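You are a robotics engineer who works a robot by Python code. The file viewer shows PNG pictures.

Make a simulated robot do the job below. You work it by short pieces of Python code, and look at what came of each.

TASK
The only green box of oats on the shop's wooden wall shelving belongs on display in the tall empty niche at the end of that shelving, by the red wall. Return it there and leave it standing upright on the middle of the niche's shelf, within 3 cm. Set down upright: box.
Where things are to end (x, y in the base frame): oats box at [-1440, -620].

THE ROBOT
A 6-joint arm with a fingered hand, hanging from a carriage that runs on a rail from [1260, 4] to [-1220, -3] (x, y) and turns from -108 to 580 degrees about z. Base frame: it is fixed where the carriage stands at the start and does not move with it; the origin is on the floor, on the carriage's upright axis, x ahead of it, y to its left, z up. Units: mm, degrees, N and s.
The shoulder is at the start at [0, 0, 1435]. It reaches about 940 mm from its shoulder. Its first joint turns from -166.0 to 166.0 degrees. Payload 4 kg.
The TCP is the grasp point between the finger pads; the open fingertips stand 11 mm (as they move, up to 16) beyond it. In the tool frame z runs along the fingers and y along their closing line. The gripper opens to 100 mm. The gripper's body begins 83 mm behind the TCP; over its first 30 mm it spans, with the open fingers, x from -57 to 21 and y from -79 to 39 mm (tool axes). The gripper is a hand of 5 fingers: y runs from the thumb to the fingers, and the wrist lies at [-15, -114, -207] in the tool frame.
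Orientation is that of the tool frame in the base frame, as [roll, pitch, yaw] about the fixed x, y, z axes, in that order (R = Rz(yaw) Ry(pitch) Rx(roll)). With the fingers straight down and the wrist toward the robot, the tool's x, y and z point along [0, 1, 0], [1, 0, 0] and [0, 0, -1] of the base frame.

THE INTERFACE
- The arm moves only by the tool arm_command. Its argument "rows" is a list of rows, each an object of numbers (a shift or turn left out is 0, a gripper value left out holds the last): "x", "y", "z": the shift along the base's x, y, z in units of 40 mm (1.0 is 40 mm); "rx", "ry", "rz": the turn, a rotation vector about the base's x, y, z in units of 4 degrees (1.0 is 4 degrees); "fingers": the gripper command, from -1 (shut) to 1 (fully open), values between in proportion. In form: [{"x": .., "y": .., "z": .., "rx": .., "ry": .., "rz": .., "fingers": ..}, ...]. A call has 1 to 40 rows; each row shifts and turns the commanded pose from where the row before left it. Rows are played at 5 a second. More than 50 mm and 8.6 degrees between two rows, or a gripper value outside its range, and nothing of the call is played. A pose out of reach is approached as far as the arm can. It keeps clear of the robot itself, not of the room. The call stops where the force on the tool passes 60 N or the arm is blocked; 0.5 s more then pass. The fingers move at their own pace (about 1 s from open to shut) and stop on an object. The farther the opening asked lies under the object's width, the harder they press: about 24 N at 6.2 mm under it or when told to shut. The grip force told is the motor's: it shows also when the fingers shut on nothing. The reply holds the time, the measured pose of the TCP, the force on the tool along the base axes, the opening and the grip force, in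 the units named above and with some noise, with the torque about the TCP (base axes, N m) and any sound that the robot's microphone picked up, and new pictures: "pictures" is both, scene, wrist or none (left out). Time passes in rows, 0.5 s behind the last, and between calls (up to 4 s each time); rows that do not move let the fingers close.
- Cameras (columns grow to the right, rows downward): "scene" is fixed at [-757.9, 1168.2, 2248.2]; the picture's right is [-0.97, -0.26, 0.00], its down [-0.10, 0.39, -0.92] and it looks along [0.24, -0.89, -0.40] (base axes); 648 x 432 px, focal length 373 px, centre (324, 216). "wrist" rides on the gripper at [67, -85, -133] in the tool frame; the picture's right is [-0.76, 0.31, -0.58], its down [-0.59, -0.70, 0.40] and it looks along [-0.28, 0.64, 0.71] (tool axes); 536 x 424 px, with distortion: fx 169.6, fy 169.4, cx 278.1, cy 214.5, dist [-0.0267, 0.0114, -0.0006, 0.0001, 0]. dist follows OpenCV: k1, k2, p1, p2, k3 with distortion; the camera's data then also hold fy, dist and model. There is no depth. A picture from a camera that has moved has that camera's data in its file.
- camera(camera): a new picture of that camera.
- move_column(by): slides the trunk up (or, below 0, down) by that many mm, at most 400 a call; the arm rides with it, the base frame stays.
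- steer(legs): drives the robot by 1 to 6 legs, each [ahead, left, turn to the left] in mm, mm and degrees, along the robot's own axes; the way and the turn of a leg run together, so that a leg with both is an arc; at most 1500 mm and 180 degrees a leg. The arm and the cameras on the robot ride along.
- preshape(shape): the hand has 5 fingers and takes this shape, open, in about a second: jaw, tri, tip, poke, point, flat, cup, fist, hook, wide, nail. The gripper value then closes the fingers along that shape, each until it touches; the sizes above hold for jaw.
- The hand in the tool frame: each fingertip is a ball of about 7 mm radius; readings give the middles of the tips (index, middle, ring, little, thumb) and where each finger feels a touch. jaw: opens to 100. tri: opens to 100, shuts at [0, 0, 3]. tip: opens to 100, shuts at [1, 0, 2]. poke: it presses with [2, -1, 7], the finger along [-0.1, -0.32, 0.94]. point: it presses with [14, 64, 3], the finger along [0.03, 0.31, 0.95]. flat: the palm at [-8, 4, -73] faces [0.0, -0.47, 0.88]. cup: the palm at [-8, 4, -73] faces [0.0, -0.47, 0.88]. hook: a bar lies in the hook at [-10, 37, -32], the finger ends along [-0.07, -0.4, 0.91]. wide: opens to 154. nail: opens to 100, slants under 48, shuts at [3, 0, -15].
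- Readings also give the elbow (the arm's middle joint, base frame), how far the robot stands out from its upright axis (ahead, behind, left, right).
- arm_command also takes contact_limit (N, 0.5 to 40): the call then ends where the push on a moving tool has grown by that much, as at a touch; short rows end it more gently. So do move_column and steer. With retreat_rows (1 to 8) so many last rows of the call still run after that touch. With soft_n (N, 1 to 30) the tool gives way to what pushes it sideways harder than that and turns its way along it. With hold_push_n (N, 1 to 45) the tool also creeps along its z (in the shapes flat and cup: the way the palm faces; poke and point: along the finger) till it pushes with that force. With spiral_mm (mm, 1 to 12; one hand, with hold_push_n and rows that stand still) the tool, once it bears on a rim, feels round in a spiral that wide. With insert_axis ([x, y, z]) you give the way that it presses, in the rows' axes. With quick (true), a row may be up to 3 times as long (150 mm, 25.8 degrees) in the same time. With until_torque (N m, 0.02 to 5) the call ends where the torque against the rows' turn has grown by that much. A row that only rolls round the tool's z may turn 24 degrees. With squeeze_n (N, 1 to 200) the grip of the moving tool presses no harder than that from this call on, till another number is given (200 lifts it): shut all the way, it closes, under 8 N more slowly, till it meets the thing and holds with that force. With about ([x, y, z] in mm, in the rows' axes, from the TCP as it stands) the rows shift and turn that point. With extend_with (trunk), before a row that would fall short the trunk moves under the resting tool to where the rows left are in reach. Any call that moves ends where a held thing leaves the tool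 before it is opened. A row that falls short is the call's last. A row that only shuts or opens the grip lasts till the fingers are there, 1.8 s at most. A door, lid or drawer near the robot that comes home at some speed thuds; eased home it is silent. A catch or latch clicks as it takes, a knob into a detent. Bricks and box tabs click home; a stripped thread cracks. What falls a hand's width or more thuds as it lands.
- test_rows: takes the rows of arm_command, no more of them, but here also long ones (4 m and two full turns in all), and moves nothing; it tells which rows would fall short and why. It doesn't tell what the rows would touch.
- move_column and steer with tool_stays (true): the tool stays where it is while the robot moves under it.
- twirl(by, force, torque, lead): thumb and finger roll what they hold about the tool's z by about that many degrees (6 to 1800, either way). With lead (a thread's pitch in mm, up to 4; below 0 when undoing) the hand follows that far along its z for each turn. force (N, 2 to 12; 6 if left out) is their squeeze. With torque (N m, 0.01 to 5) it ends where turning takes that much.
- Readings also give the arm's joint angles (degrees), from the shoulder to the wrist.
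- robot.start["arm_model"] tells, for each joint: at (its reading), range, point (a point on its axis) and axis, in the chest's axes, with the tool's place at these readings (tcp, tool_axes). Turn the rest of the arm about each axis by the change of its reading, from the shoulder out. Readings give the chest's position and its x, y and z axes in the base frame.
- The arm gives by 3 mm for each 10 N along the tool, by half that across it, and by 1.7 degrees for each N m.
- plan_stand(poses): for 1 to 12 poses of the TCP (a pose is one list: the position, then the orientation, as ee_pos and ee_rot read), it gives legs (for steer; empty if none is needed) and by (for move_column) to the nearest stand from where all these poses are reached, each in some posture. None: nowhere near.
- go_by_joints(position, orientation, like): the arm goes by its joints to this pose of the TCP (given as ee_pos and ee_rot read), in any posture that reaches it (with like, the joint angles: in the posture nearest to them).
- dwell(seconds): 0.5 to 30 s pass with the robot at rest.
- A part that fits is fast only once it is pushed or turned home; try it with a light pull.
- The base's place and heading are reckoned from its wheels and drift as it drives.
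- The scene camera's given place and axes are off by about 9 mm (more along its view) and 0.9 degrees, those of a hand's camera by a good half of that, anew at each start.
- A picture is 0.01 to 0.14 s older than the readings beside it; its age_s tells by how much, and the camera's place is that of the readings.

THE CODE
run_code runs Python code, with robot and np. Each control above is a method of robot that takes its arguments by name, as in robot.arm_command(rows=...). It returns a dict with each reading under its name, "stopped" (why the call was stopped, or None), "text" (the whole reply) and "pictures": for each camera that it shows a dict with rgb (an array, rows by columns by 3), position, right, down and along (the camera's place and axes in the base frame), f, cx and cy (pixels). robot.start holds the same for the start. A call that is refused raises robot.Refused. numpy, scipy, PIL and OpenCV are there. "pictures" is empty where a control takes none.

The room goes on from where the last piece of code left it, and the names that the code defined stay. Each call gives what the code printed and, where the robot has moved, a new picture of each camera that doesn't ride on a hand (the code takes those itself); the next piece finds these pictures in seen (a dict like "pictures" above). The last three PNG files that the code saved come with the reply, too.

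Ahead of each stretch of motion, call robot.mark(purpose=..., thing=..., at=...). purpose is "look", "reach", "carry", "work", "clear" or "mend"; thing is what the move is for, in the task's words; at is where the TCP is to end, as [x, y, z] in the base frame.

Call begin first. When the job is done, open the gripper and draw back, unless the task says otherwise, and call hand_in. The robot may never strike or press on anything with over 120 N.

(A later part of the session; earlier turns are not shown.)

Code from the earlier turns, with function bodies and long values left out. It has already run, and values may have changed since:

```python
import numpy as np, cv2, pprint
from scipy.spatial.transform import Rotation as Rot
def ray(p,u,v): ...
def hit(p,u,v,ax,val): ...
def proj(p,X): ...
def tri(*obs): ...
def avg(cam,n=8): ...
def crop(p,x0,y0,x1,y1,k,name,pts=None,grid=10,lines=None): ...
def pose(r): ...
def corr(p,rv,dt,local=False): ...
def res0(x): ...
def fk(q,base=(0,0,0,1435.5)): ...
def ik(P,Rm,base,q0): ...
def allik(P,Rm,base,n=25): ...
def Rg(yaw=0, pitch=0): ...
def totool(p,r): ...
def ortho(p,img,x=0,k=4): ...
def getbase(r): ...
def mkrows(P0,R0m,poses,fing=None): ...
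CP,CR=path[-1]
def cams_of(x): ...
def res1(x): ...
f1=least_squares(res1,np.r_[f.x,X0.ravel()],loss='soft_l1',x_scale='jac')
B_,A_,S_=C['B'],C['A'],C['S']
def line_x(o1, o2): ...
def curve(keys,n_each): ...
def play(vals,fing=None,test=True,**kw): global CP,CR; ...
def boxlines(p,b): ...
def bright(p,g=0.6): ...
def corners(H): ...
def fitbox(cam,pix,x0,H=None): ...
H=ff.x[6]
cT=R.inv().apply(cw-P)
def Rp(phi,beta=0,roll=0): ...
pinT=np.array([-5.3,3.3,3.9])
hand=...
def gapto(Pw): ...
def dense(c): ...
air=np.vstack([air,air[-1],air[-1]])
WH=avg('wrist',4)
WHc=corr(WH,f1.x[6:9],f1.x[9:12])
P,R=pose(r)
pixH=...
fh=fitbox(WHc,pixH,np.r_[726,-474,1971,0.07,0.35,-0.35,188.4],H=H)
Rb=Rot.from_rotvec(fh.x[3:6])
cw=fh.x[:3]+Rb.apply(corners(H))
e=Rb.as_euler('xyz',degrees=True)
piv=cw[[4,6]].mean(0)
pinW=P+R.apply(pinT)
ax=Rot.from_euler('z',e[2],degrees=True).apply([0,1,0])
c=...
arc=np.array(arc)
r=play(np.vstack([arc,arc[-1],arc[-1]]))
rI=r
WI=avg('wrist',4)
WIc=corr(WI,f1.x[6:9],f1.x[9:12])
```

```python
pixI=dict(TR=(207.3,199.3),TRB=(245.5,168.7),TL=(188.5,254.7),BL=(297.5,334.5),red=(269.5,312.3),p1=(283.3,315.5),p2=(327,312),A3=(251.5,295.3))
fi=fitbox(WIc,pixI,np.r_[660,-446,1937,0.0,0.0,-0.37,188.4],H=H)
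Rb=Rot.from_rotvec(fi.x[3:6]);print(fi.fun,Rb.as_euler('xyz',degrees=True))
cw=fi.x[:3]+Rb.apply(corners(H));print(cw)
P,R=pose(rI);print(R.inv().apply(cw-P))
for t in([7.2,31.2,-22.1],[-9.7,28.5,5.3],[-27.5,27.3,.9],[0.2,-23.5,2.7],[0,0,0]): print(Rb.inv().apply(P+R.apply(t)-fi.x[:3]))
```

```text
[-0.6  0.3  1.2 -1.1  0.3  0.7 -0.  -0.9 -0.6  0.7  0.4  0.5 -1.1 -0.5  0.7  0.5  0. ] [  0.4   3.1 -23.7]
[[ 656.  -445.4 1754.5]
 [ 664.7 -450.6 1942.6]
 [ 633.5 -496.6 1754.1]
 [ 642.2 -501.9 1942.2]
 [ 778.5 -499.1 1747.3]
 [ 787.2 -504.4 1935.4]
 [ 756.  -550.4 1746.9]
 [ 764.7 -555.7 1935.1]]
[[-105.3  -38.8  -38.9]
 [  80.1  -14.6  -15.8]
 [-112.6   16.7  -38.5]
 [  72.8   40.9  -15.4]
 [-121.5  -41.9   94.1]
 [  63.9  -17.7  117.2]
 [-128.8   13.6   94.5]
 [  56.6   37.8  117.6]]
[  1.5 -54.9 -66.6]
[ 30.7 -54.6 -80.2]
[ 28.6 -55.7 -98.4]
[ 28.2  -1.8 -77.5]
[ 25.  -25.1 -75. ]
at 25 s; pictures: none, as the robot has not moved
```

```python
e=Rb.as_euler('xyz',degrees=True);Rup=Rot.from_euler('z',e[2],degrees=True)
piv=cw[[4,6]].mean(0);TRu=piv+Rup.apply([-134,28,H]);cu=TRu+Rup.apply(corners(H));print(cu)
G=TRu+Rup.apply([31,-27,-26]);print(G)
g=np.r_[G+[1,-0.5,0],24,12,0]
s0=np.r_[CP,25,4,-7.3];s1=s0+[-2,1,-3,0,0,0]
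vals=np.vstack([(s0+s1)/2,s1,s1,s1,curve([s1,s1*0.5+g*0.5+[-1,0,0,0,0,0],g],[3,3])])
for v in vals: print(v,gapto(v[:3]+hand@Rp(*v[3:]).T))
fing=[-0.33,-0.27,-0.15,0.1]+[0.1]*6
robot.mark(purpose='mend',thing='green box of oats',at=[float(a) for a in G])
r=play(vals,fing);rJ=r
WJ=avg('wrist',4);WJc=corr(WJ,f1.x[6:9],f1.x[9:12])
crop(bright(WJc),140,140,430,400,5,'a.png',grid=10,lines=boxlines(WJc,cu))
```

```text
[[ 655.8 -445.3 1747.1]
 [ 655.8 -445.3 1935.5]
 [ 633.3 -496.6 1747.1]
 [ 633.3 -496.6 1935.5]
 [ 778.5 -499.1 1747.1]
 [ 778.5 -499.1 1935.5]
 [ 756.  -550.4 1747.1]
 [ 756.  -550.4 1935.5]]
[ 673.4 -482.5 1909.5]
[ 674.8 -481.4 1864.8   25.     4.    -7.3] {'post': np.float64(19.0), 'lip': np.float64(31.0), 'hdr': np.float64(97.0), 'nb': np.float64(231.0)}
[ 673.8 -480.9 1863.3   25.     4.    -7.3] {'post': np.float64(18.0), 'lip': np.float64(30.0), 'hdr': np.float64(98.0), 'nb': np.float64(232.0)}
[ 673.8 -480.9 1863.3   25.     4.    -7.3] {'post': np.float64(18.0), 'lip': np.float64(30.0), 'hdr': np.float64(98.0), 'nb': np.float64(232.0)}
[ 673.8 -480.9 1863.3   25.     4.    -7.3] {'post': np.float64(18.0), 'lip': np.float64(30.0), 'hdr': np.float64(98.0), 'nb': np.float64(232.0)}
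[ 673.4 -481.2 1871.    24.8    5.3   -6.1] {'post': np.float64(17.0), 'lip': np.float64(34.0), 'hdr': np.float64(92.0), 'nb': np.float64(231.0)}
[ 673.1 -481.6 1878.7   24.7    6.7   -4.9] {'post': np.float64(16.0), 'lip': np.float64(38.0), 'hdr': np.float64(85.0), 'nb': np.float64(229.0)}
[ 673.1 -481.9 1886.4   24.5    8.    -3.6] {'post': np.float64(16.0), 'lip': np.float64(42.0), 'hdr': np.float64(79.0), 'nb': np.float64(228.0)}
[ 673.3 -482.3 1894.1   24.3    9.3   -2.4] {'post': np.float64(15.0), 'lip': np.float64(47.0), 'hdr': np.float64(73.0), 'nb': np.float64(225.0)}
[ 673.7 -482.6 1901.8   24.2   10.7   -1.2] {'post': np.float64(16.0), 'lip': np.float64(52.0), 'hdr': np.float64(67.0), 'nb': np.float64(223.0)}
[ 674.4 -483.  1909.5   24.    12.    -0. ] {'post': np.float64(16.0), 'lip': np.float64(58.0), 'hdr': np.float64(60.0), 'nb': np.float64(220.0)}
time: 27.9
ee_pos: [673.1, -481.9, 1910.9]
ee_rot: [0.7, -78.0, 155.7]
force: [-0.6, -1.1, 0.1]
torque: [0.04, -0.01, 0.03]
gripper_width: 89.9
grip_force: 0.1
shape: wide
fingertips: [[6.3, 47.9, 2.4], [-11.5, 50.1, 4.4], [-28.5, 48.5, 0.5], [-42.6, 47.9, -18.9], [0.1, -50.3, 2.6]]
joint angles: [26.1, 79.9, 0.0, 68.5, 45.1, -36.9, 59.4]
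elbow: [385.5, -167.8, 1613.2]
joints allow a turn about the tool's z of: [60.0, -150.0]
trunk travel left (down, up): [-592.0, 8.0]
robot x, y, heading: [49.6, 1.6, 0.0]
stands out: [654.0, 95.0, 95.0, 539.0]
chest position: [55.1, -0.6, 1640.8]
chest axes: [[1.0, 0.0, 0.0], [0.0, 1.0, 0.0], [0.0, 0.0, 1.0]]
at 28 s; pictures: scene, a.png
```

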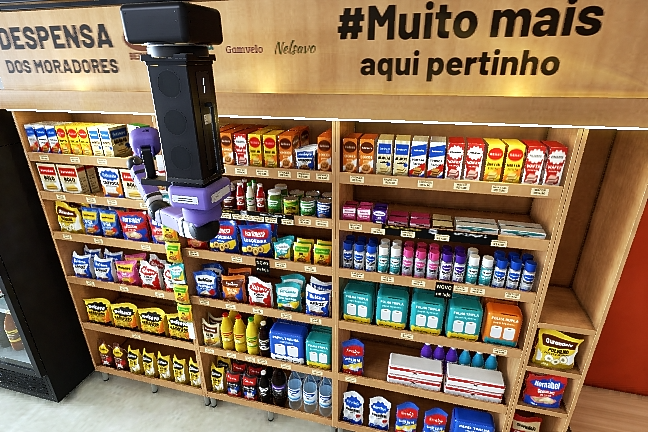

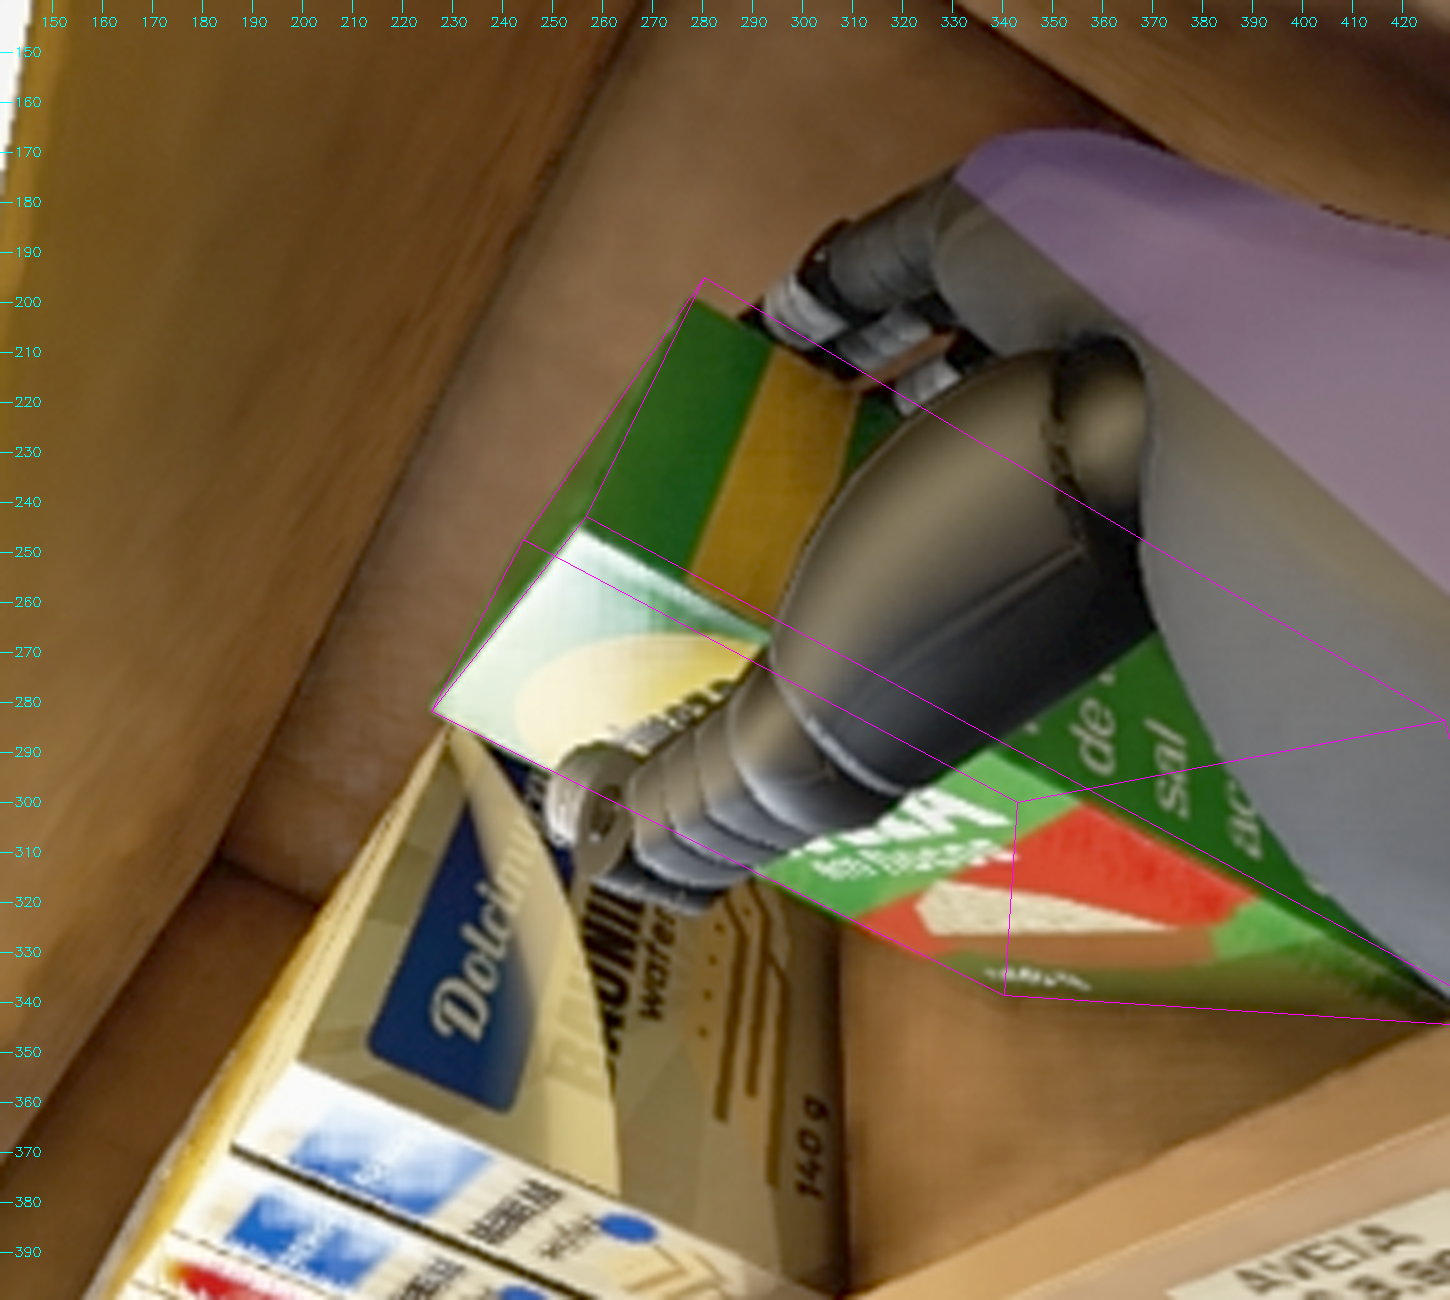

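```python
pixJ=dict(TR=(255.3,245),TRB=(278,198.7),TL=(226,281.5),red=(310.5,323.7),p1=(326,326.3),p2=(376,325.3))
fj=fitbox(WJc,pixJ,np.r_[TRu,0.0,0.0,-0.41,188.4],H=H)
Rb=Rot.from_rotvec(fj.x[3:6]);print(fj.x[:3],fj.fun,Rb.as_euler('xyz',degrees=True))
P,R=pose(rJ);print('TCP in box',Rb.inv().apply(P-fj.x[:3]))
TR2=hit(WJc,255.3,245,2,1936);TRB2=hit(WJc,278,198.7,2,1936);print(TR2,TRB2)
```

```text
[ 660.5 -447.7 1935.3] [-0.4  0.3  0.7 -0.7  0.4  0.6 -0.4  0.1  0.5  0.  -0.5 -0.1  0. ] [  0.3   0.5 -24.1]
TCP in box [ 25.6 -26.2 -24. ]
[ 654.8 -441.  1936. ] [ 634.7 -488.8 1936. ]
at 28 s; pictures: none, as the robot has not moved
```

```python
g=np.r_[CP+[7.3,-3.5,-1],24,12,0]
r=play(np.array([(np.r_[CP,24,12,0]+g)/2,g]),[0.1,0.0])
r=robot.arm_command(rows=[dict(fingers=-1)]);print(r['text']);rK=r
WK=avg('wrist',4);WKc=corr(WK,f1.x[6:9],f1.x[9:12])
cj=fj.x[:3]+Rb.apply(corners(H))
crop(bright(WKc),180,140,460,400,5,'a.png',grid=10,lines=boxlines(WKc,cj))
```

```text
time: 28.8
ee_pos: [681.3, -486.8, 1908.8]
ee_rot: [0.9, -78.0, 155.3]
force: [-1.1, -0.1, -0.3]
torque: [-0.08, 0.07, 0.03]
gripper_width: 78.7
grip_force: 5.0
shape: wide
fingertips: [[6.3, 49.6, 1.5], [-11.2, 43.8, 3.9], [-28.2, 45.8, 0.6], [-42.9, 46.2, -17.1], [-0.7, -41.2, 2.9]]
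touch: [-, -, -, [-46.9, 27.3, -44.5], -]
joint angles: [26.3, 80.6, 0.0, 66.1, 44.0, -35.6, 61.0]
elbow: [389.2, -166.5, 1617.1]
joints allow a turn about the tool's z of: [60.0, -140.0]
trunk travel left (down, up): [-592.0, 8.0]
robot x, y, heading: [49.6, 1.6, 0.0]
stands out: [656.0, 95.0, 95.0, 543.0]
chest position: [55.0, -0.7, 1640.8]
chest axes: [[1.0, -0.0001, 0.0], [0.0001, 1.0, 0.0], [0.0, 0.0, 1.0]]
time: 29.5
ee_pos: [681.6, -486.6, 1908.5]
ee_rot: [1.4, -78.0, 155.0]
force: [0.0, -0.9, 1.1]
mean force: [-0.6, -1.01, -0.16]
torque: [-0.02, 0.02, 0.0]
gripper_width: 64.8
grip_force: 0.0
shape: wide
fingertips: [[5.8, 40.8, 4.4], [-11.4, 34.6, 3.9], [-27.9, 40.7, 0.6], [-42.7, 47.2, -17.2], [0.1, -38.0, 3.1]]
touch: [[8.2, 26.6, -32.9], -, -, [-45.5, 27.0, -44.5], -]
joint angles: [26.3, 80.5, 0.0, 66.1, 44.0, -35.7, 61.0]
elbow: [389.2, -166.5, 1617.1]
joints allow a turn about the tool's z of: [60.0, -140.0]
trunk travel left (down, up): [-592.0, 8.0]
robot x, y, heading: [49.6, 1.6, 0.0]
stands out: [656.0, 95.0, 95.0, 535.0]
chest position: [55.1, -0.7, 1640.8]
chest axes: [[1.0, 0.0, 0.0], [0.0, 1.0, 0.0], [0.0, 0.0, 1.0]]
at 30 s; pictures: scene, a.png
```

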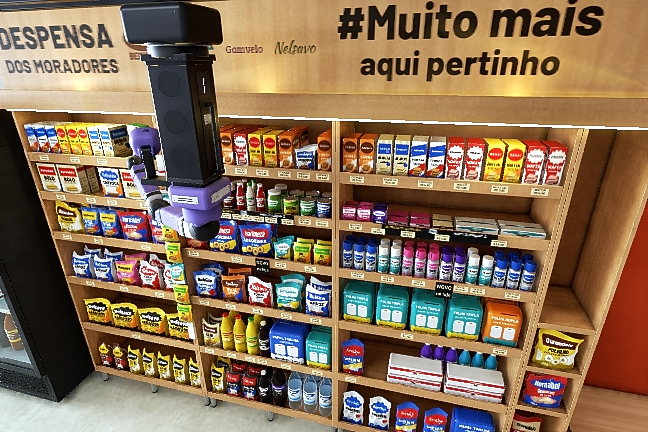

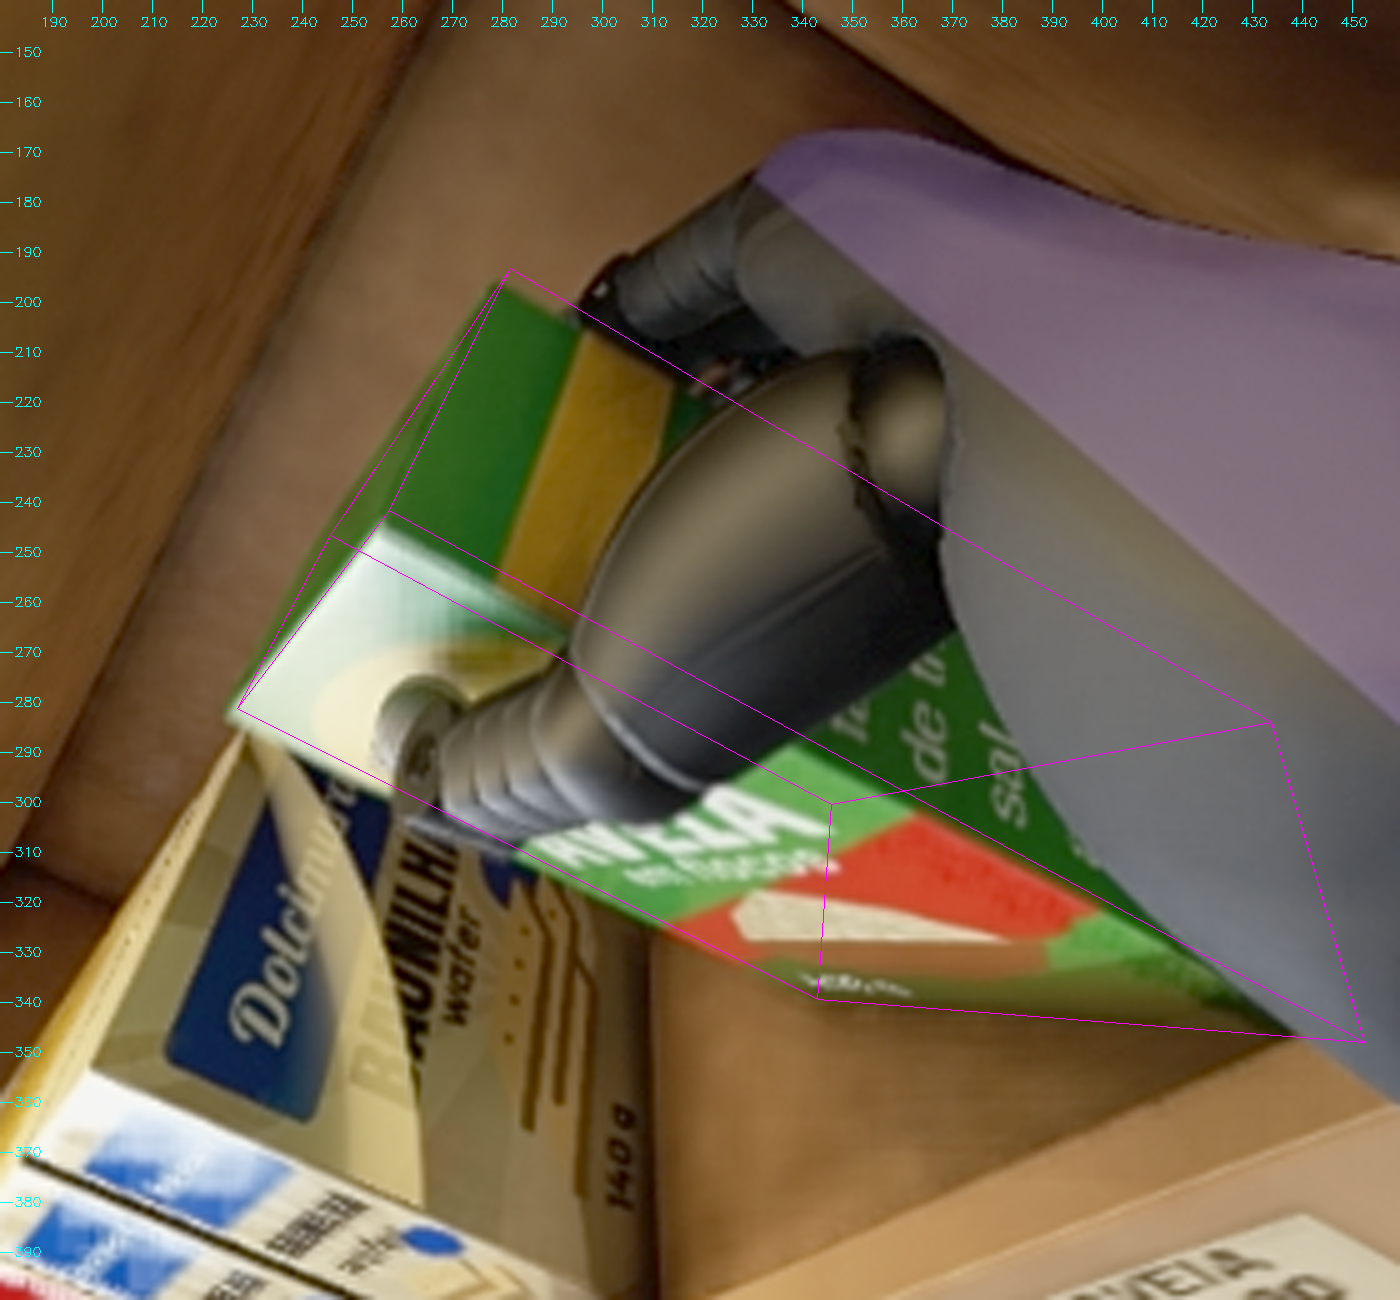

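```python
r=robot.arm_command(rows=[dict(fingers=-1)]*3);print(r['text']);rK=r
WK=avg('wrist',4);WKc=corr(WK,f1.x[6:9],f1.x[9:12])
crop(bright(WKc),180,140,460,400,5,'a.png',grid=10,lines=boxlines(WKc,cj))
```

```text
time: 30.6
ee_pos: [682.0, -485.3, 1908.6]
ee_rot: [1.9, -78.1, 154.5]
force: [-1.1, -0.5, 0.2]
mean force: [0.1, -1.01, 0.23]
torque: [-0.1, 0.05, 0.03]
gripper_width: 49.7
grip_force: 23.7
shape: wide
fingertips: [[5.7, 30.8, 3.9], [-11.7, 30.8, 3.9], [-27.1, 31.5, -0.5], [-42.8, 49.0, -19.1], [0.4, -32.2, 2.7]]
touch: [[5.3, 27.1, 3.8], [-11.2, 27.3, 4.6], [-27.1, 26.1, 0.0], -, [0.1, -27.7, 2.6]]
joint angles: [26.3, 80.5, 0.0, 66.2, 43.8, -35.7, 61.0]
elbow: [388.9, -165.9, 1617.7]
joints allow a turn about the tool's z of: [60.0, -140.0]
trunk travel left (down, up): [-592.0, 8.0]
robot x, y, heading: [49.6, 1.6, 0.0]
stands out: [653.0, 95.0, 95.0, 537.0]
chest position: [55.0, -0.6, 1640.8]
chest axes: [[1.0, 0.0, -0.0001], [0.0, 1.0, 0.0], [0.0001, 0.0, 1.0]]
at 31 s; pictures: scene, a.png
```

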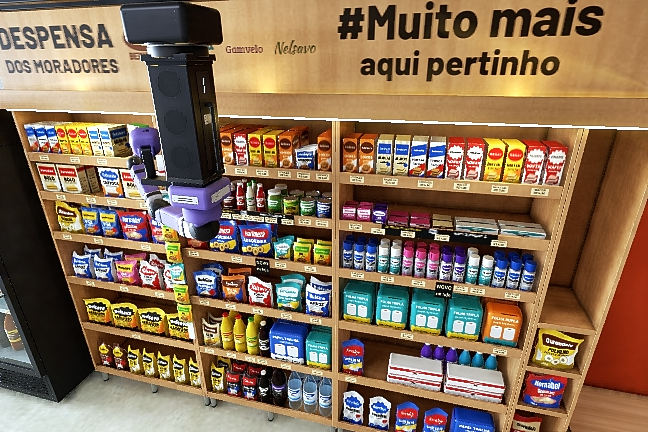

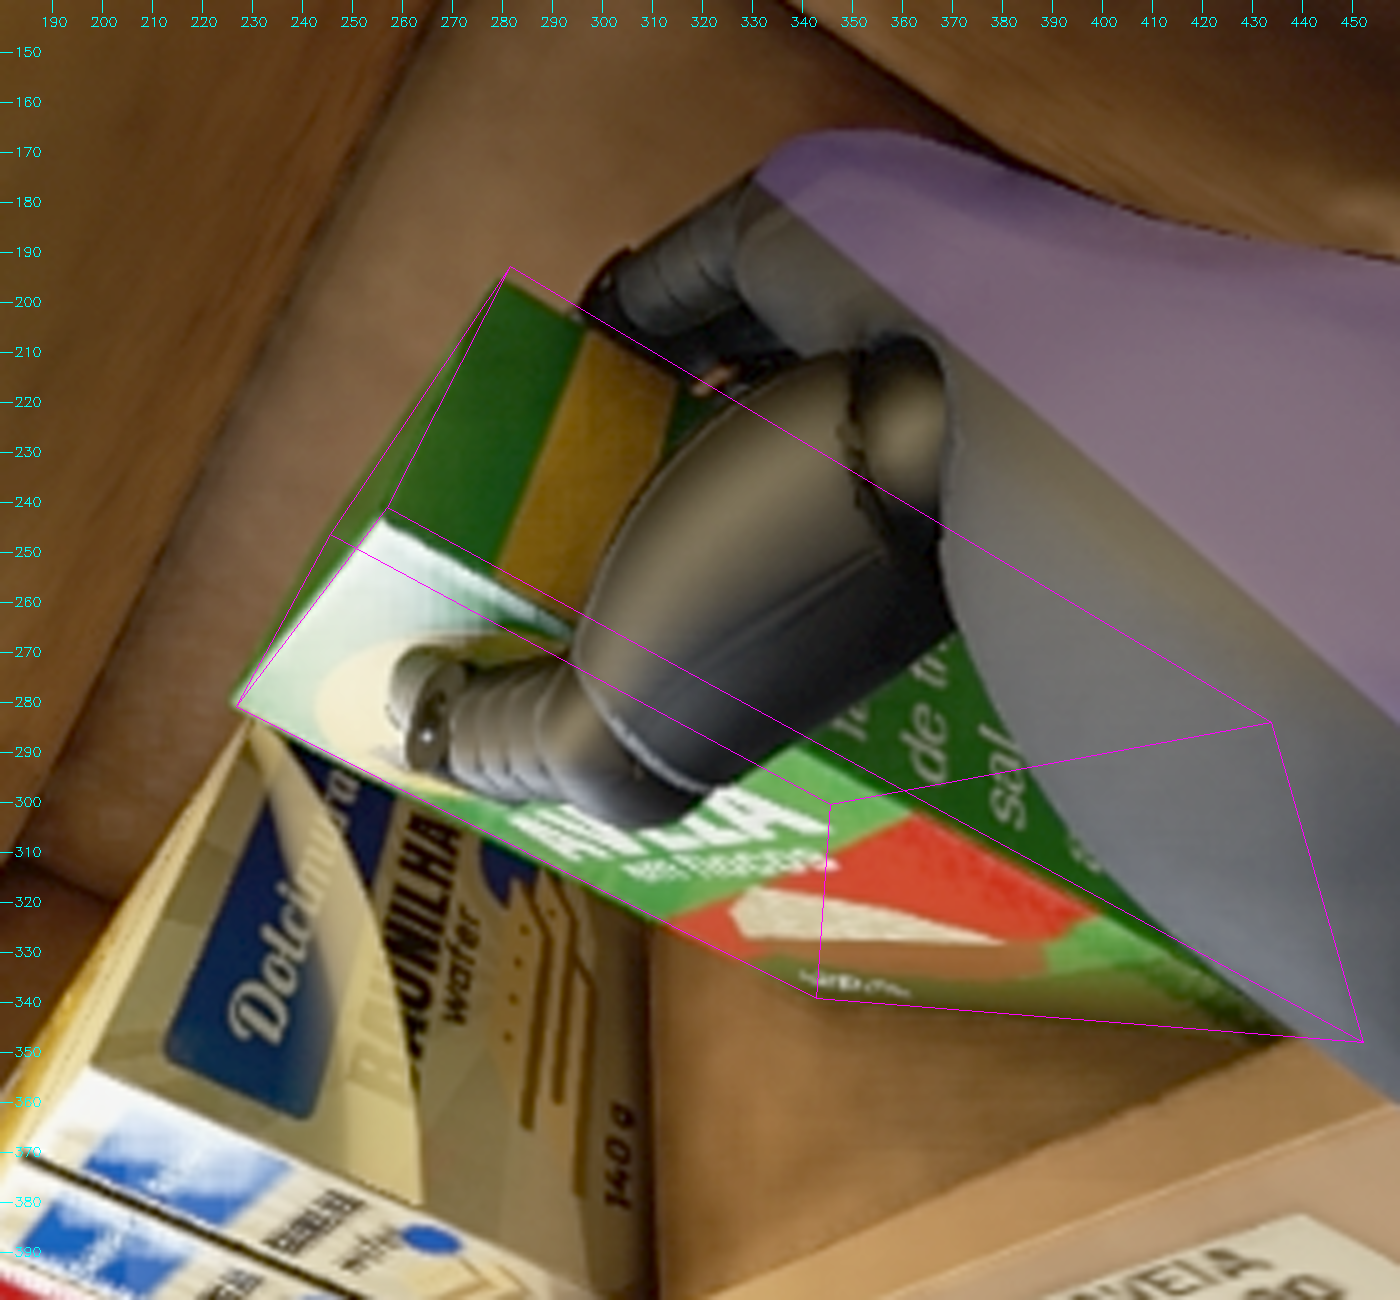

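```python
robot.mark(purpose='carry',thing='green box of oats',at=[-1455,-585,1280])
P,R=pose(rK);cT=R.inv().apply(cj-P)
g=np.r_[CP,24,12,0]
vals=np.array([g+[d*0.2,0,d,0,0,0] for d in(4,12,23,34,42,46,46,46)],float)
r=play(vals);rL=r
WL=avg('wrist',4);WLc=corr(WL,f1.x[6:9],f1.x[9:12]);P,R=pose(r);cw=P+R.apply(cT)
crop(bright(WLc),180,140,470,400,5,'a.png',grid=10,lines=boxlines(WLc,cw))
```

```text
time: 32.3
ee_pos: [689.8, -485.2, 1954.8]
ee_rot: [0.5, -78.2, 155.9]
force: [0.4, 0.1, -3.5]
mean force: [-0.13, -0.16, -3.78]
torque: [0.0, 0.09, 0.02]
gripper_width: 49.7
grip_force: 23.9
shape: wide
fingertips: [[5.7, 30.8, 3.9], [-12.1, 30.2, 4.4], [-28.5, 29.8, -0.3], [-42.9, 54.3, -20.9], [0.2, -33.1, 2.9]]
touch: [[5.6, 27.1, 3.5], [-12.3, 25.9, 3.2], [-27.9, 25.5, 1.2], -, [-1.2, -27.9, 3.6]]
joint angles: [25.9, 88.8, 0.0, 55.9, 43.5, -34.1, 62.3]
elbow: [390.3, -161.0, 1668.2]
joints allow a turn about the tool's z of: [60.0, -130.0]
trunk travel left (down, up): [-592.0, 8.0]
robot x, y, heading: [49.6, 1.6, 0.0]
stands out: [663.0, 95.0, 95.0, 539.0]
chest position: [54.9, -0.5, 1640.8]
chest axes: [[1.0, 0.0, -0.0003], [0.0, 1.0, 0.0002], [0.0003, -0.0002, 1.0]]
at 32 s; pictures: scene, a.png
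```

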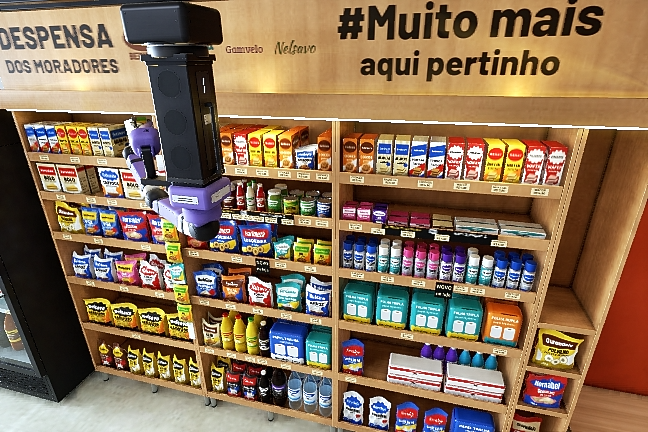

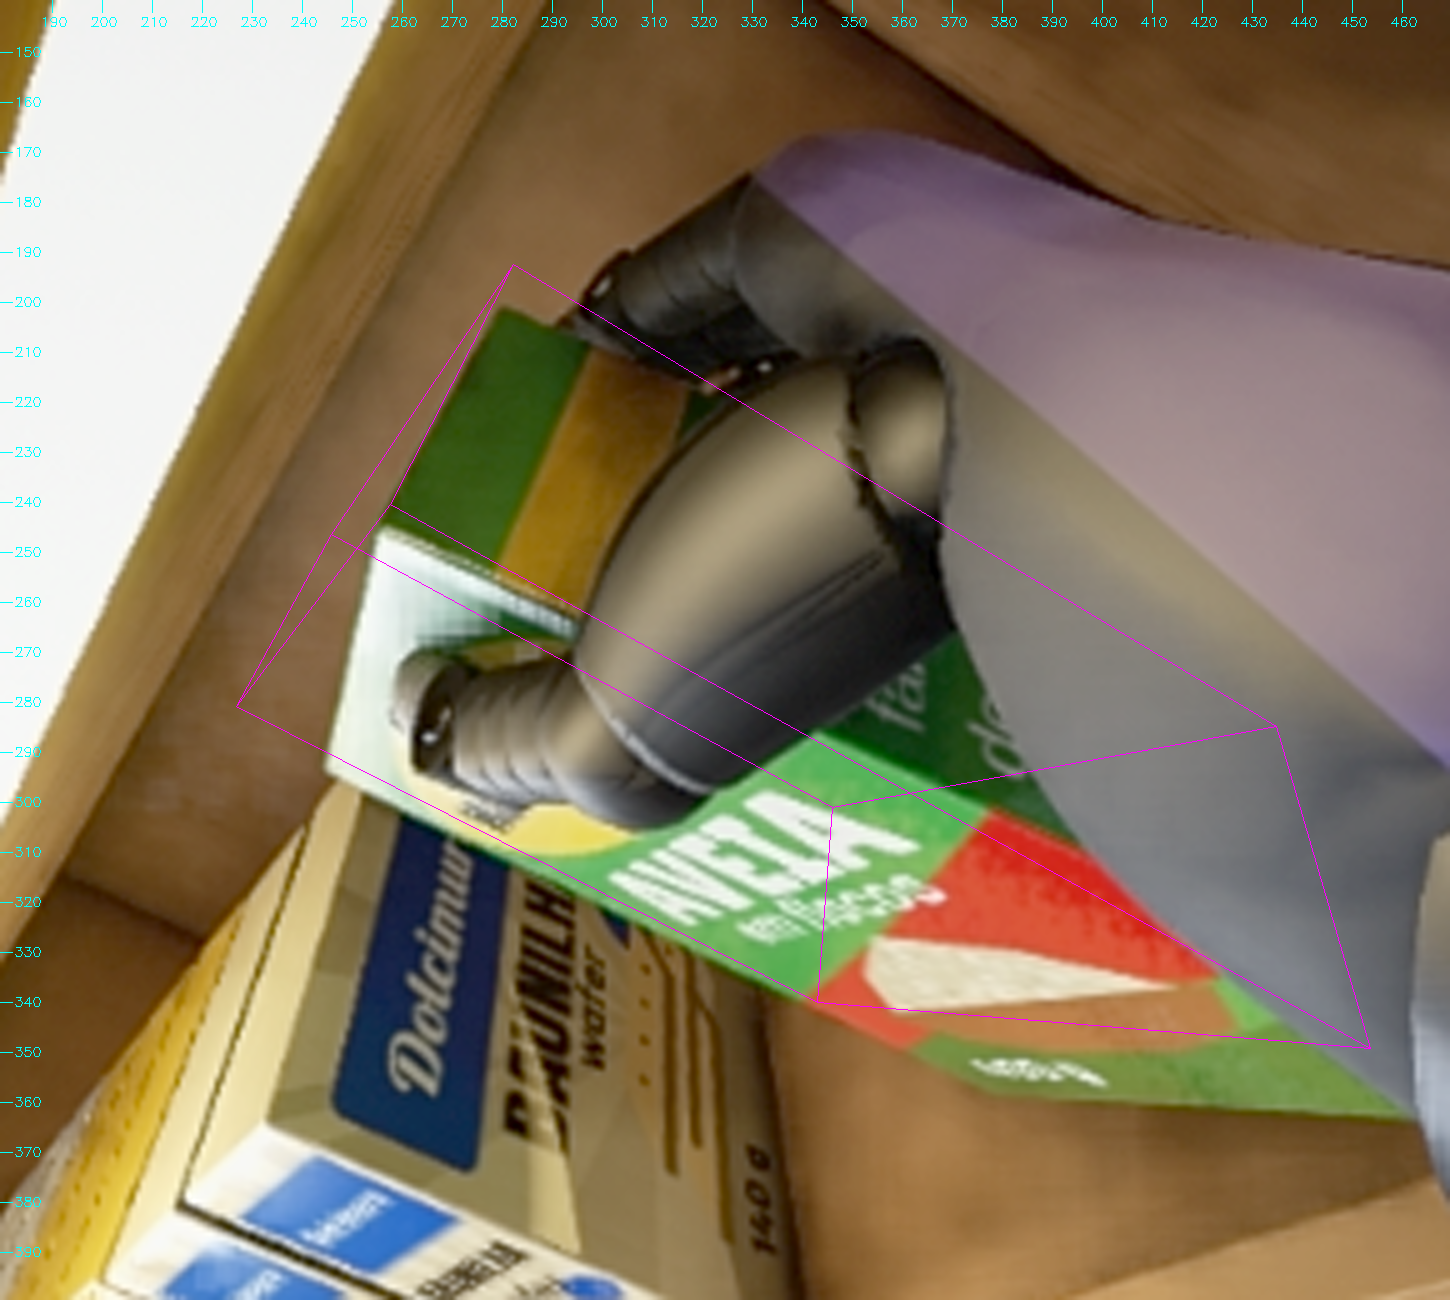

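```python
pixL=dict(TR=(255,244.5),TRB=(279.5,200.5),TL=(244.5,293.3),BL=(378,358.5),red=(340,339.5),p1=(357.5,342),p2=(416.5,336.7),A3=(314.5,325.3),A2=(363,309.5))
fl=fitbox(WLc,pixL,np.r_[675,-447,1982,0.0,0.2,-0.41,188.4],H=H)
Rb=Rot.from_rotvec(fl.x[3:6]);print(fl.x[:3],fl.fun,Rb.as_euler('xyz',degrees=True))
cw=fl.x[:3]+Rb.apply(corners(H));print(cw,'centre-TCP',cw.mean(0)-P)
cT=R.inv().apply(cw-P);RbT=R.inv()*Rb
for t in([5.6,27.1,3.5],[-12.3,25.9,3.2],[-27.9,25.5,1.2],[-1.2,-27.9,3.6]): print(Rb.inv().apply(P+R.apply(t)-fl.x[:3]))
crop(bright(WLc),0,0,536,424,2,'a.png',grid=20,lines=boxlines(WLc,cw))
```

```text
[ 674.3 -448.3 1981.6] [-0.8  1.   1.1 -1.9 -0.6  0.7  0.5  0.4 -0.8  0.3  0.5  0.1 -2.5  0.4  2.5 -0.5  1.1 -0.5  0. ] [  2.6  12.9 -22.9]
[[ 638.9 -424.  1798.2]
 [ 674.3 -448.3 1981.6]
 [ 616.6 -475.3 1795.6]
 [ 652.  -499.6 1979.1]
 [ 759.2 -474.8 1768.2]
 [ 794.6 -499.2 1951.6]
 [ 736.9 -526.2 1765.7]
 [ 772.3 -550.5 1949.1]] centre-TCP [ 15.8  -2.  -81.2]
[ 34.4 -55.6 -10.6]
[ 41.6 -55.2 -27.1]
[ 46.4 -55.5 -42.1]
[ 38.   -0.9 -19.2]
at 32 s; pictures: a.png
```

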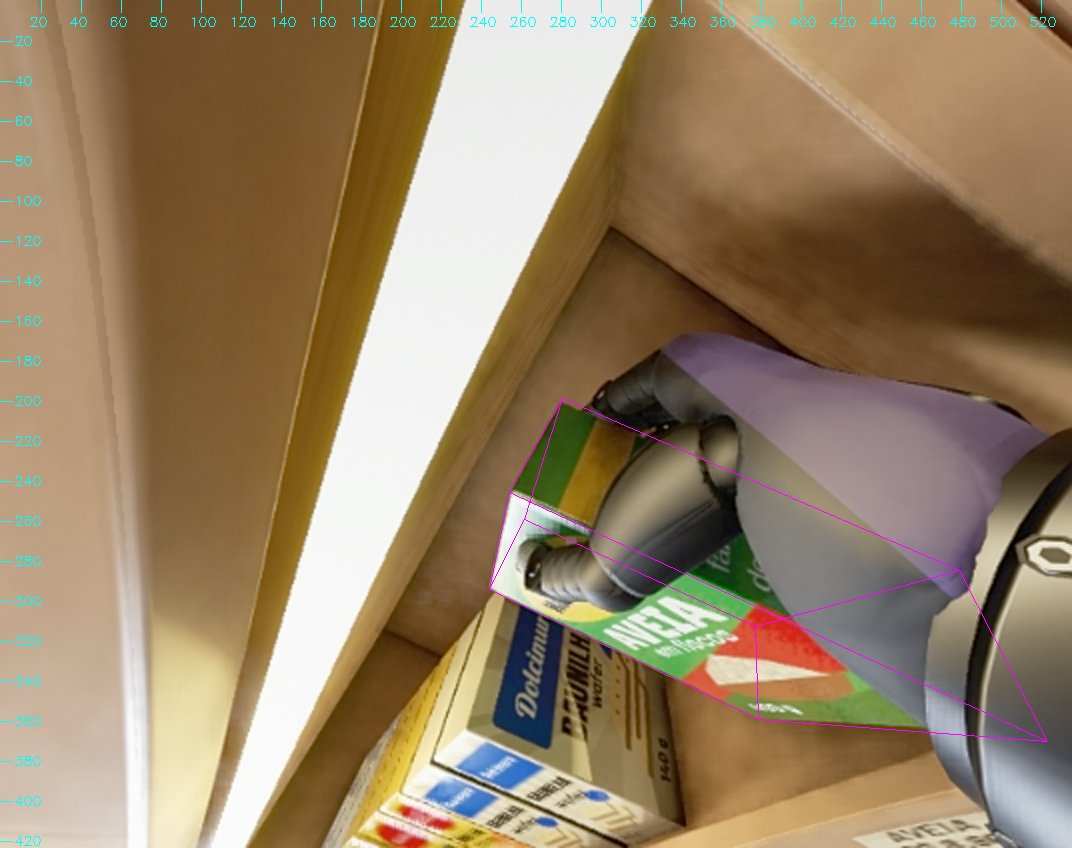

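```python
g=np.r_[CP,24,12,0];print(g)
keys=[g,[692,-484,1970,24,12,0],[692,-445,1970.5,23,12,0],[692,-385,1970.5,20,12,0],[690,-345,1966,16,11,0],[685,-315,1945,11,9,0]]
vals=curve(keys,[3,3,4,3,3])
for v in vals:
    Rm=Rp(*v[3:]);c=v[:3]+(P-CP)+cT@Rm.T;print(v,'box',{k:int(x) for k,x in gapto(dense(c)).items()},'hand',{k:int(x) for k,x in gapto(v[:3]+hand@Rm.T).items()},c[:,1].min().round())
print('LED',line_x((B_,220,107.5),(WLc,240,170)),line_x((A_,254.5,40),(WLc,240,170)))
print(robot.test_rows(rows=mkrows(CP,CR,[(v[:3],Rp(*v[3:])) for v in vals]))['text'])
```

```text
[ 690.9 -486.5 1954.5   24.    12.     0. ]
[ 691.4 -486.2 1961.9   24.    12.     0. ] box {'post': 61, 'lip': 21, 'hdr': 17, 'nb': 70} hand {'post': 33, 'lip': 107, 'hdr': 17, 'nb': 203} -551.0
[ 691.8 -485.3 1967.5   24.    12.     0. ] box {'post': 61, 'lip': 25, 'hdr': 11, 'nb': 70} hand {'post': 33, 'lip': 113, 'hdr': 17, 'nb': 203} -550.0
[ 692. -484. 1970.   24.   12.    0.] box {'post': 61, 'lip': 27, 'hdr': 9, 'nb': 71} hand {'post': 34, 'lip': 116, 'hdr': 18, 'nb': 203} -549.0
[ 692.  -476.3 1970.3   23.8   12.     0. ] box {'post': 61, 'lip': 23, 'hdr': 9, 'nb': 71} hand {'post': 34, 'lip': 117, 'hdr': 25, 'nb': 203} -541.0
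[ 692.  -460.9 1970.4   23.5   12.     0. ] box {'post': 61, 'lip': 15, 'hdr': 9, 'nb': 71} hand {'post': 33, 'lip': 120, 'hdr': 30, 'nb': 202} -525.0
[ 692.  -445.  1970.5   23.    12.     0. ] box {'post': 61, 'lip': 12, 'hdr': 8, 'nb': 71} hand {'post': 35, 'lip': 120, 'hdr': 30, 'nb': 202} -508.0
[ 692.  -430.5 1970.5   22.5   12.     0. ] box {'post': 61, 'lip': 11, 'hdr': 8, 'nb': 72} hand {'post': 41, 'lip': 122, 'hdr': 30, 'nb': 201} -493.0
[ 692.  -415.1 1970.5   21.8   12.     0. ] box {'post': 64, 'lip': 11, 'hdr': 8, 'nb': 77} hand {'post': 41, 'lip': 125, 'hdr': 30, 'nb': 201} -476.0
[ 692.  -399.7 1970.5   20.9   12.     0. ] box {'post': 69, 'lip': 10, 'hdr': 9, 'nb': 84} hand {'post': 45, 'lip': 125, 'hdr': 30, 'nb': 200} -460.0
[ 692.  -385.  1970.5   20.    12.     0. ] box {'post': 77, 'lip': 10, 'hdr': 9, 'nb': 89} hand {'post': 52, 'lip': 127, 'hdr': 30, 'nb': 200} -444.0
[ 691.7 -370.9 1969.9   18.9   11.8    0. ] box {'post': 84, 'lip': 21, 'hdr': 11, 'nb': 91} hand {'post': 61, 'lip': 130, 'hdr': 31, 'nb': 200} -428.0
[ 690.9 -357.3 1968.3   17.5   11.5    0. ] box {'post': 92, 'lip': 35, 'hdr': 13, 'nb': 96} hand {'post': 69, 'lip': 133, 'hdr': 32, 'nb': 202} -412.0
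[ 690. -345. 1966.   16.   11.    0.] box {'post': 100, 'lip': 48, 'hdr': 15, 'nb': 102} hand {'post': 77, 'lip': 135, 'hdr': 34, 'nb': 205} -397.0
[ 688.8 -334.  1961.6   14.5   10.5    0. ] box {'post': 106, 'lip': 61, 'hdr': 23, 'nb': 108} hand {'post': 84, 'lip': 133, 'hdr': 40, 'nb': 208} -384.0
[ 687.  -323.9 1954.2   12.8    9.8    0. ] box {'post': 112, 'lip': 71, 'hdr': 34, 'nb': 115} hand {'post': 90, 'lip': 129, 'hdr': 48, 'nb': 212} -371.0
[ 685. -315. 1945.   11.    9.    0.] box {'post': 116, 'lip': 82, 'hdr': 45, 'nb': 122} hand {'post': 95, 'lip': 124, 'hdr': 58, 'nb': 216} -359.0
LED (array([ 636., -429., 2009.]), array([ 623., -429., 2009.])) (array([1035., -422., 2008.]), array([ 621., -422., 2008.]))
every row is in reach
fingertips at the last pose, as now bent (base frame): [[682.0, -346.0, 1952.0], [685.0, -345.0, 1935.0], [683.0, -345.0, 1918.0], [661.0, -365.0, 1900.0], [693.0, -283.0, 1946.0]]
at 32 s; pictures: scene
```

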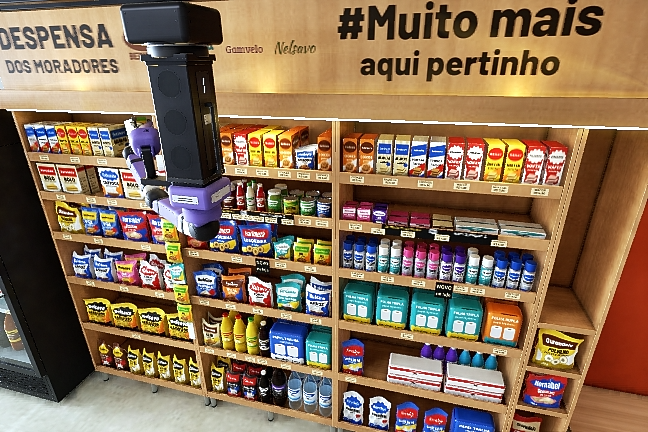

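```python
r=play(vals[:5]);rM=r
WM=avg('wrist',4);WMc=corr(WM,f1.x[6:9],f1.x[9:12]);P,R=pose(r);cw=P+R.apply(cT);print(cw)
crop(bright(WMc),180,140,500,424,4,'a.png',grid=10,lines=boxlines(WMc,cw))
```

```text
time: 33.8
ee_pos: [690.7, -461.1, 1970.3]
ee_rot: [0.0, -78.1, 156.9]
force: [0.2, 0.9, -3.9]
torque: [-0.01, 0.04, 0.03]
gripper_width: 50.4
grip_force: 24.6
shape: wide
fingertips: [[5.7, 30.8, 3.9], [-11.2, 29.5, 4.3], [-27.9, 29.4, -0.5], [-42.9, 54.3, -20.9], [0.2, -33.1, 2.9]]
touch: [[5.5, 26.0, 3.1], [-11.5, 26.0, 4.5], [-27.9, 25.1, -0.2], -, [0.0, -28.4, 3.1]]
joint angles: [23.4, 90.3, 0.0, 56.8, 46.6, -34.7, 59.1]
elbow: [397.7, -148.9, 1678.5]
joints allow a turn about the tool's z of: [60.0, -140.0]
trunk travel left (down, up): [-592.0, 8.0]
robot x, y, heading: [49.6, 1.6, 0.0]
stands out: [664.0, 94.0, 94.0, 515.0]
chest position: [54.9, -0.5, 1640.8]
chest axes: [[1.0, 0.0, -0.0003], [0.0, 1.0, 0.0002], [0.0003, -0.0002, 1.0]]
[[ 639.6 -400.2 1813.6]
 [ 674.8 -424.4 1997.1]
 [ 617.8 -451.7 1811. ]
 [ 652.9 -475.9 1994.5]
 [ 760.4 -449.9 1783.9]
 [ 795.6 -474.1 1967.4]
 [ 738.6 -501.4 1781.3]
 [ 773.8 -525.6 1964.8]]
at 34 s; pictures: scene, a.png
```

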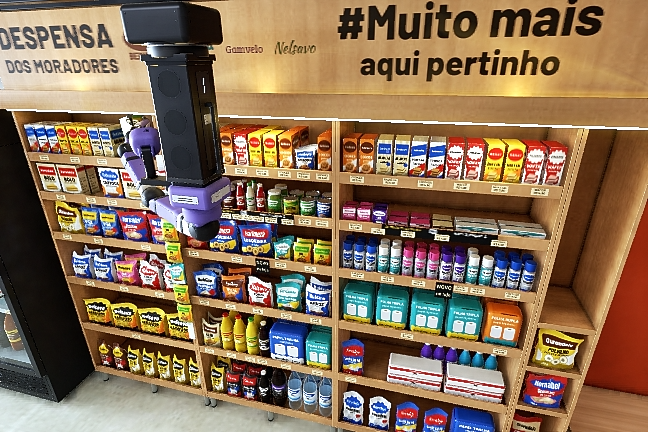

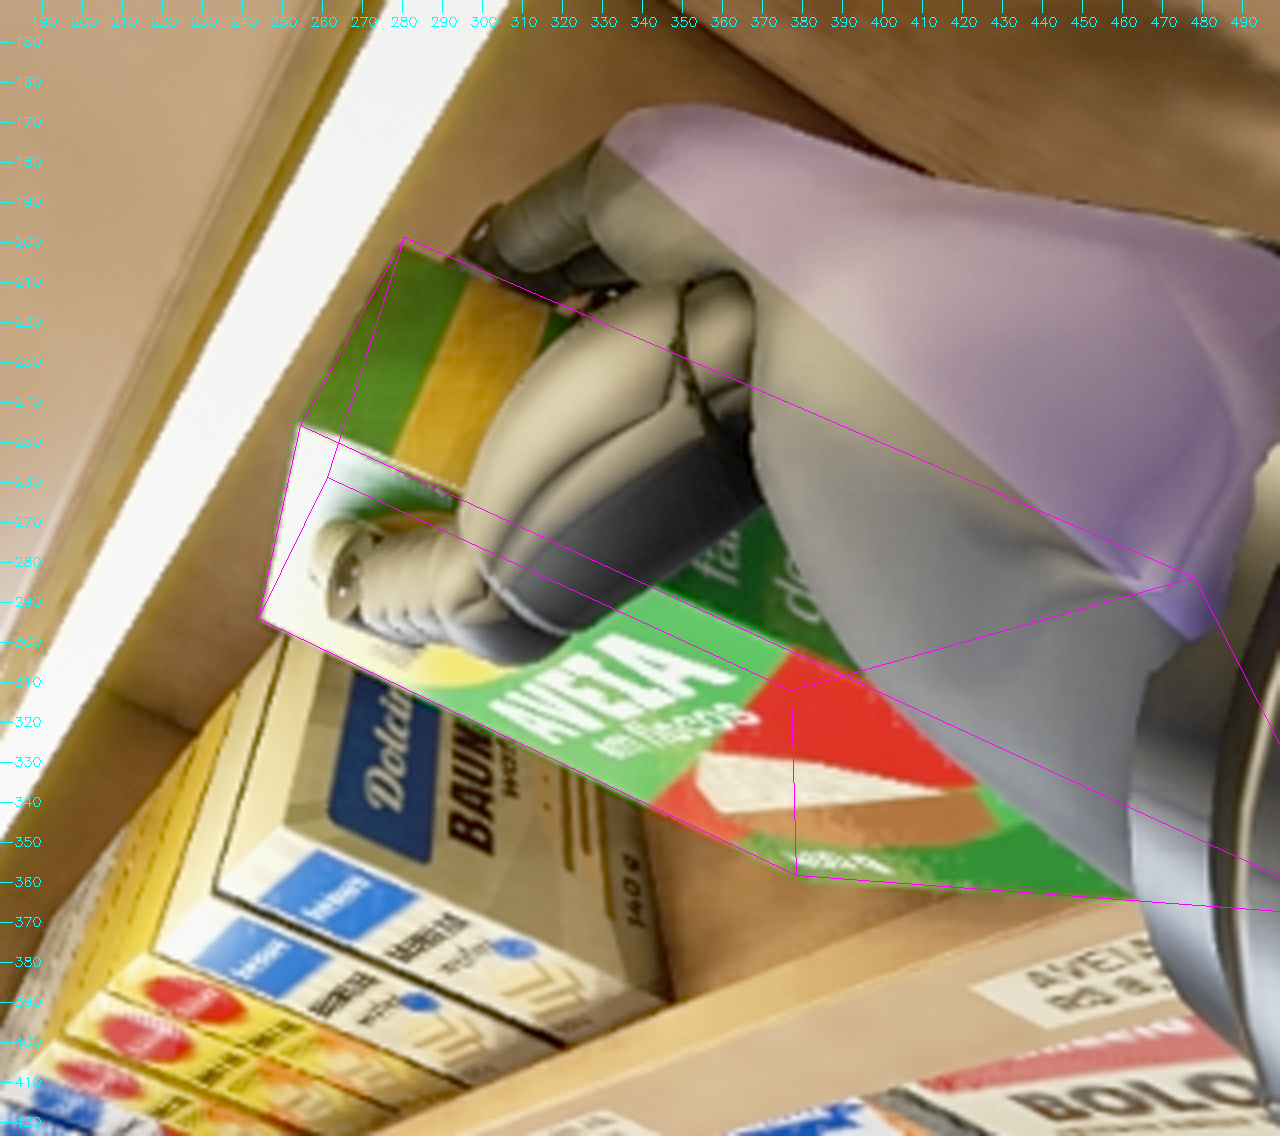

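```python
yfn=-431
FL=hit(S_,537.5,322,1,yfn);FR=hit(S_,595,329.7,1,yfn);print('niche',FL,FR,hit(S_,570.5,287,2,FR[2]))
base=getbase(rM)
def ext(q,b):
    p,Rm,pts,_=fk(q,b);c=p+cT@Rm.T;return np.hypot(c[:,0]-b[0],c[:,1]-b[1]).max()
for z in(1330,1380):
  for rT in(330,300,270,240,200):
    th=18
    # TCP such that the hand's axis is radial at heading th
    ph=th-37;u=np.array([np.cos(np.radians(th)),-np.sin(np.radians(th)),0]);n=np.array([np.sin(np.radians(th)),np.cos(np.radians(th)),0])
    Pt=np.array([base[0],base[1],z])+u*rT+n*33
    q,e=ik(Pt,Rp(ph,8),base,[18,-40,0,90,0,30,90]);pts=fk(q,base)[2]
    print(z,rT,q,round(e,1),'ext',round(ext(q,base)),'r5',((pts[3]-[base[0],base[1],0])@u).round(),'elbow',pts[2].round())
bN=(-1215,-3,-105,1640.8)
q=np.array([18,-40,0,90,0,30,90.])
for Pn,ph in(([-1350,-230,1360],86),([-1400,-290,1350],85),([-1435,-370,1345],82),([-1448,-470,1340],72),([-1454,-593,1335],62),([-1454,-593,1285],62)):
    q,e=ik(np.array(Pn,float),Rp(ph,10),bN,q);pts=fk(q,bN)[2];print(Pn,ph,q,round(e,1),pts[2:5].round().tolist())
```

```text
niche [-1333.4  -431.   1118.9] [-1564.4  -431.   1122.8] [-1568.9  -780.   1122.8]
1330 330 [ 11.1 -43.    0.  129.5   7.3   9.8  95.3] 0.0 ext 433 r5 21.0 elbow [-166.   43. 1344.]
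1330 300 [ 31.1 -48.1   0.  130.8 -13.2  13.5  93.2] 0.0 ext 403 r5 -8.0 elbow [-160.  129. 1365.]
1330 270 [ 21.4 -53.2   0.  131.7  -3.2  17.9  94.2] 0.0 ext 374 r5 -37.0 elbow [-201.  100. 1388.]
1330 240 [ 19.9 -58.1   0.  132.1  -1.8  22.4  94.3] 0.0 ext 345 r5 -66.0 elbow [-223.  100. 1413.]
1330 200 [ 19.2 -64.5   0.  131.8  -1.1  29.   94.4] 0.0 ext 306 r5 -103.0 elbow [-246.  104. 1447.]
1380 330 [ 11.4 -43.9   0.  138.5   6.8   1.8  94.3] 0.0 ext 433 r5 21.0 elbow [-171.   45. 1347.]
1380 300 [ 33.6 -49.8   0.  140.  -15.3   6.1  94.9] 0.0 ext 403 r5 -9.0 elbow [-161.  143. 1372.]
1380 270 [ 21.6 -55.5   0.  141.   -3.3  10.9  94.6] 0.0 ext 374 r5 -39.0 elbow [-210.  104. 1400.]
1380 240 [ 20.  -61.2   0.  141.4  -1.8  16.2  94.5] 0.0 ext 345 r5 -68.0 elbow [-234.  105. 1429.]
1380 200 [ 18.2 -66.    0.  139.3  -0.4  24.9  94.9] 11.2 ext 314 r5 -95.0 elbow [-253.  101. 1456.]
[-1350, -230, 1360] 86 [ -4.1 -55.8   0.  136.   23.4  17.  100. ] 0.0 [[-1161.0, 278.0, 1401.0], [-1206.0, 42.0, 1321.0], [-1250.0, -21.0, 1309.0]]
[-1400, -290, 1350] 85 [ 62.1 -38.7   0.  130.4 -44.5   6.8  97.3] 0.0 [[-1017.0, 42.0, 1328.0], [-1262.0, -14.0, 1298.0], [-1304.0, -80.0, 1299.0]]
[-1435, -370, 1345] 82 [ 33.9 -25.2   0.  122.7 -19.3   0.9  98.6] 0.0 [[-1122.0, 79.0, 1289.0], [-1312.0, -87.0, 1285.0], [-1350.0, -155.0, 1294.0]]
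[-1448, -470, 1340] 72 [ 28.9  -8.8   0.  109.2 -24.2  -1.5 100.3] 0.0 [[-1201.0, 11.0, 1268.0], [-1376.0, -171.0, 1276.0], [-1402.0, -243.0, 1289.0]]
[-1454, -593, 1335] 62 [ 22.9  10.6   0.   86.3 -28.2   1.9  99.4] 0.0 [[-1280.0, -86.0, 1283.0], [-1435.0, -285.0, 1276.0], [-1448.0, -362.0, 1284.0]]
[-1454, -593, 1285] 62 [ 23.   11.3   0.   76.5 -28.8   9.9  95. ] 0.0 [[-1282.0, -89.0, 1284.0], [-1435.0, -285.0, 1237.0], [-1448.0, -362.0, 1234.0]]
at 34 s; pictures: none, as the robot has not moved
```

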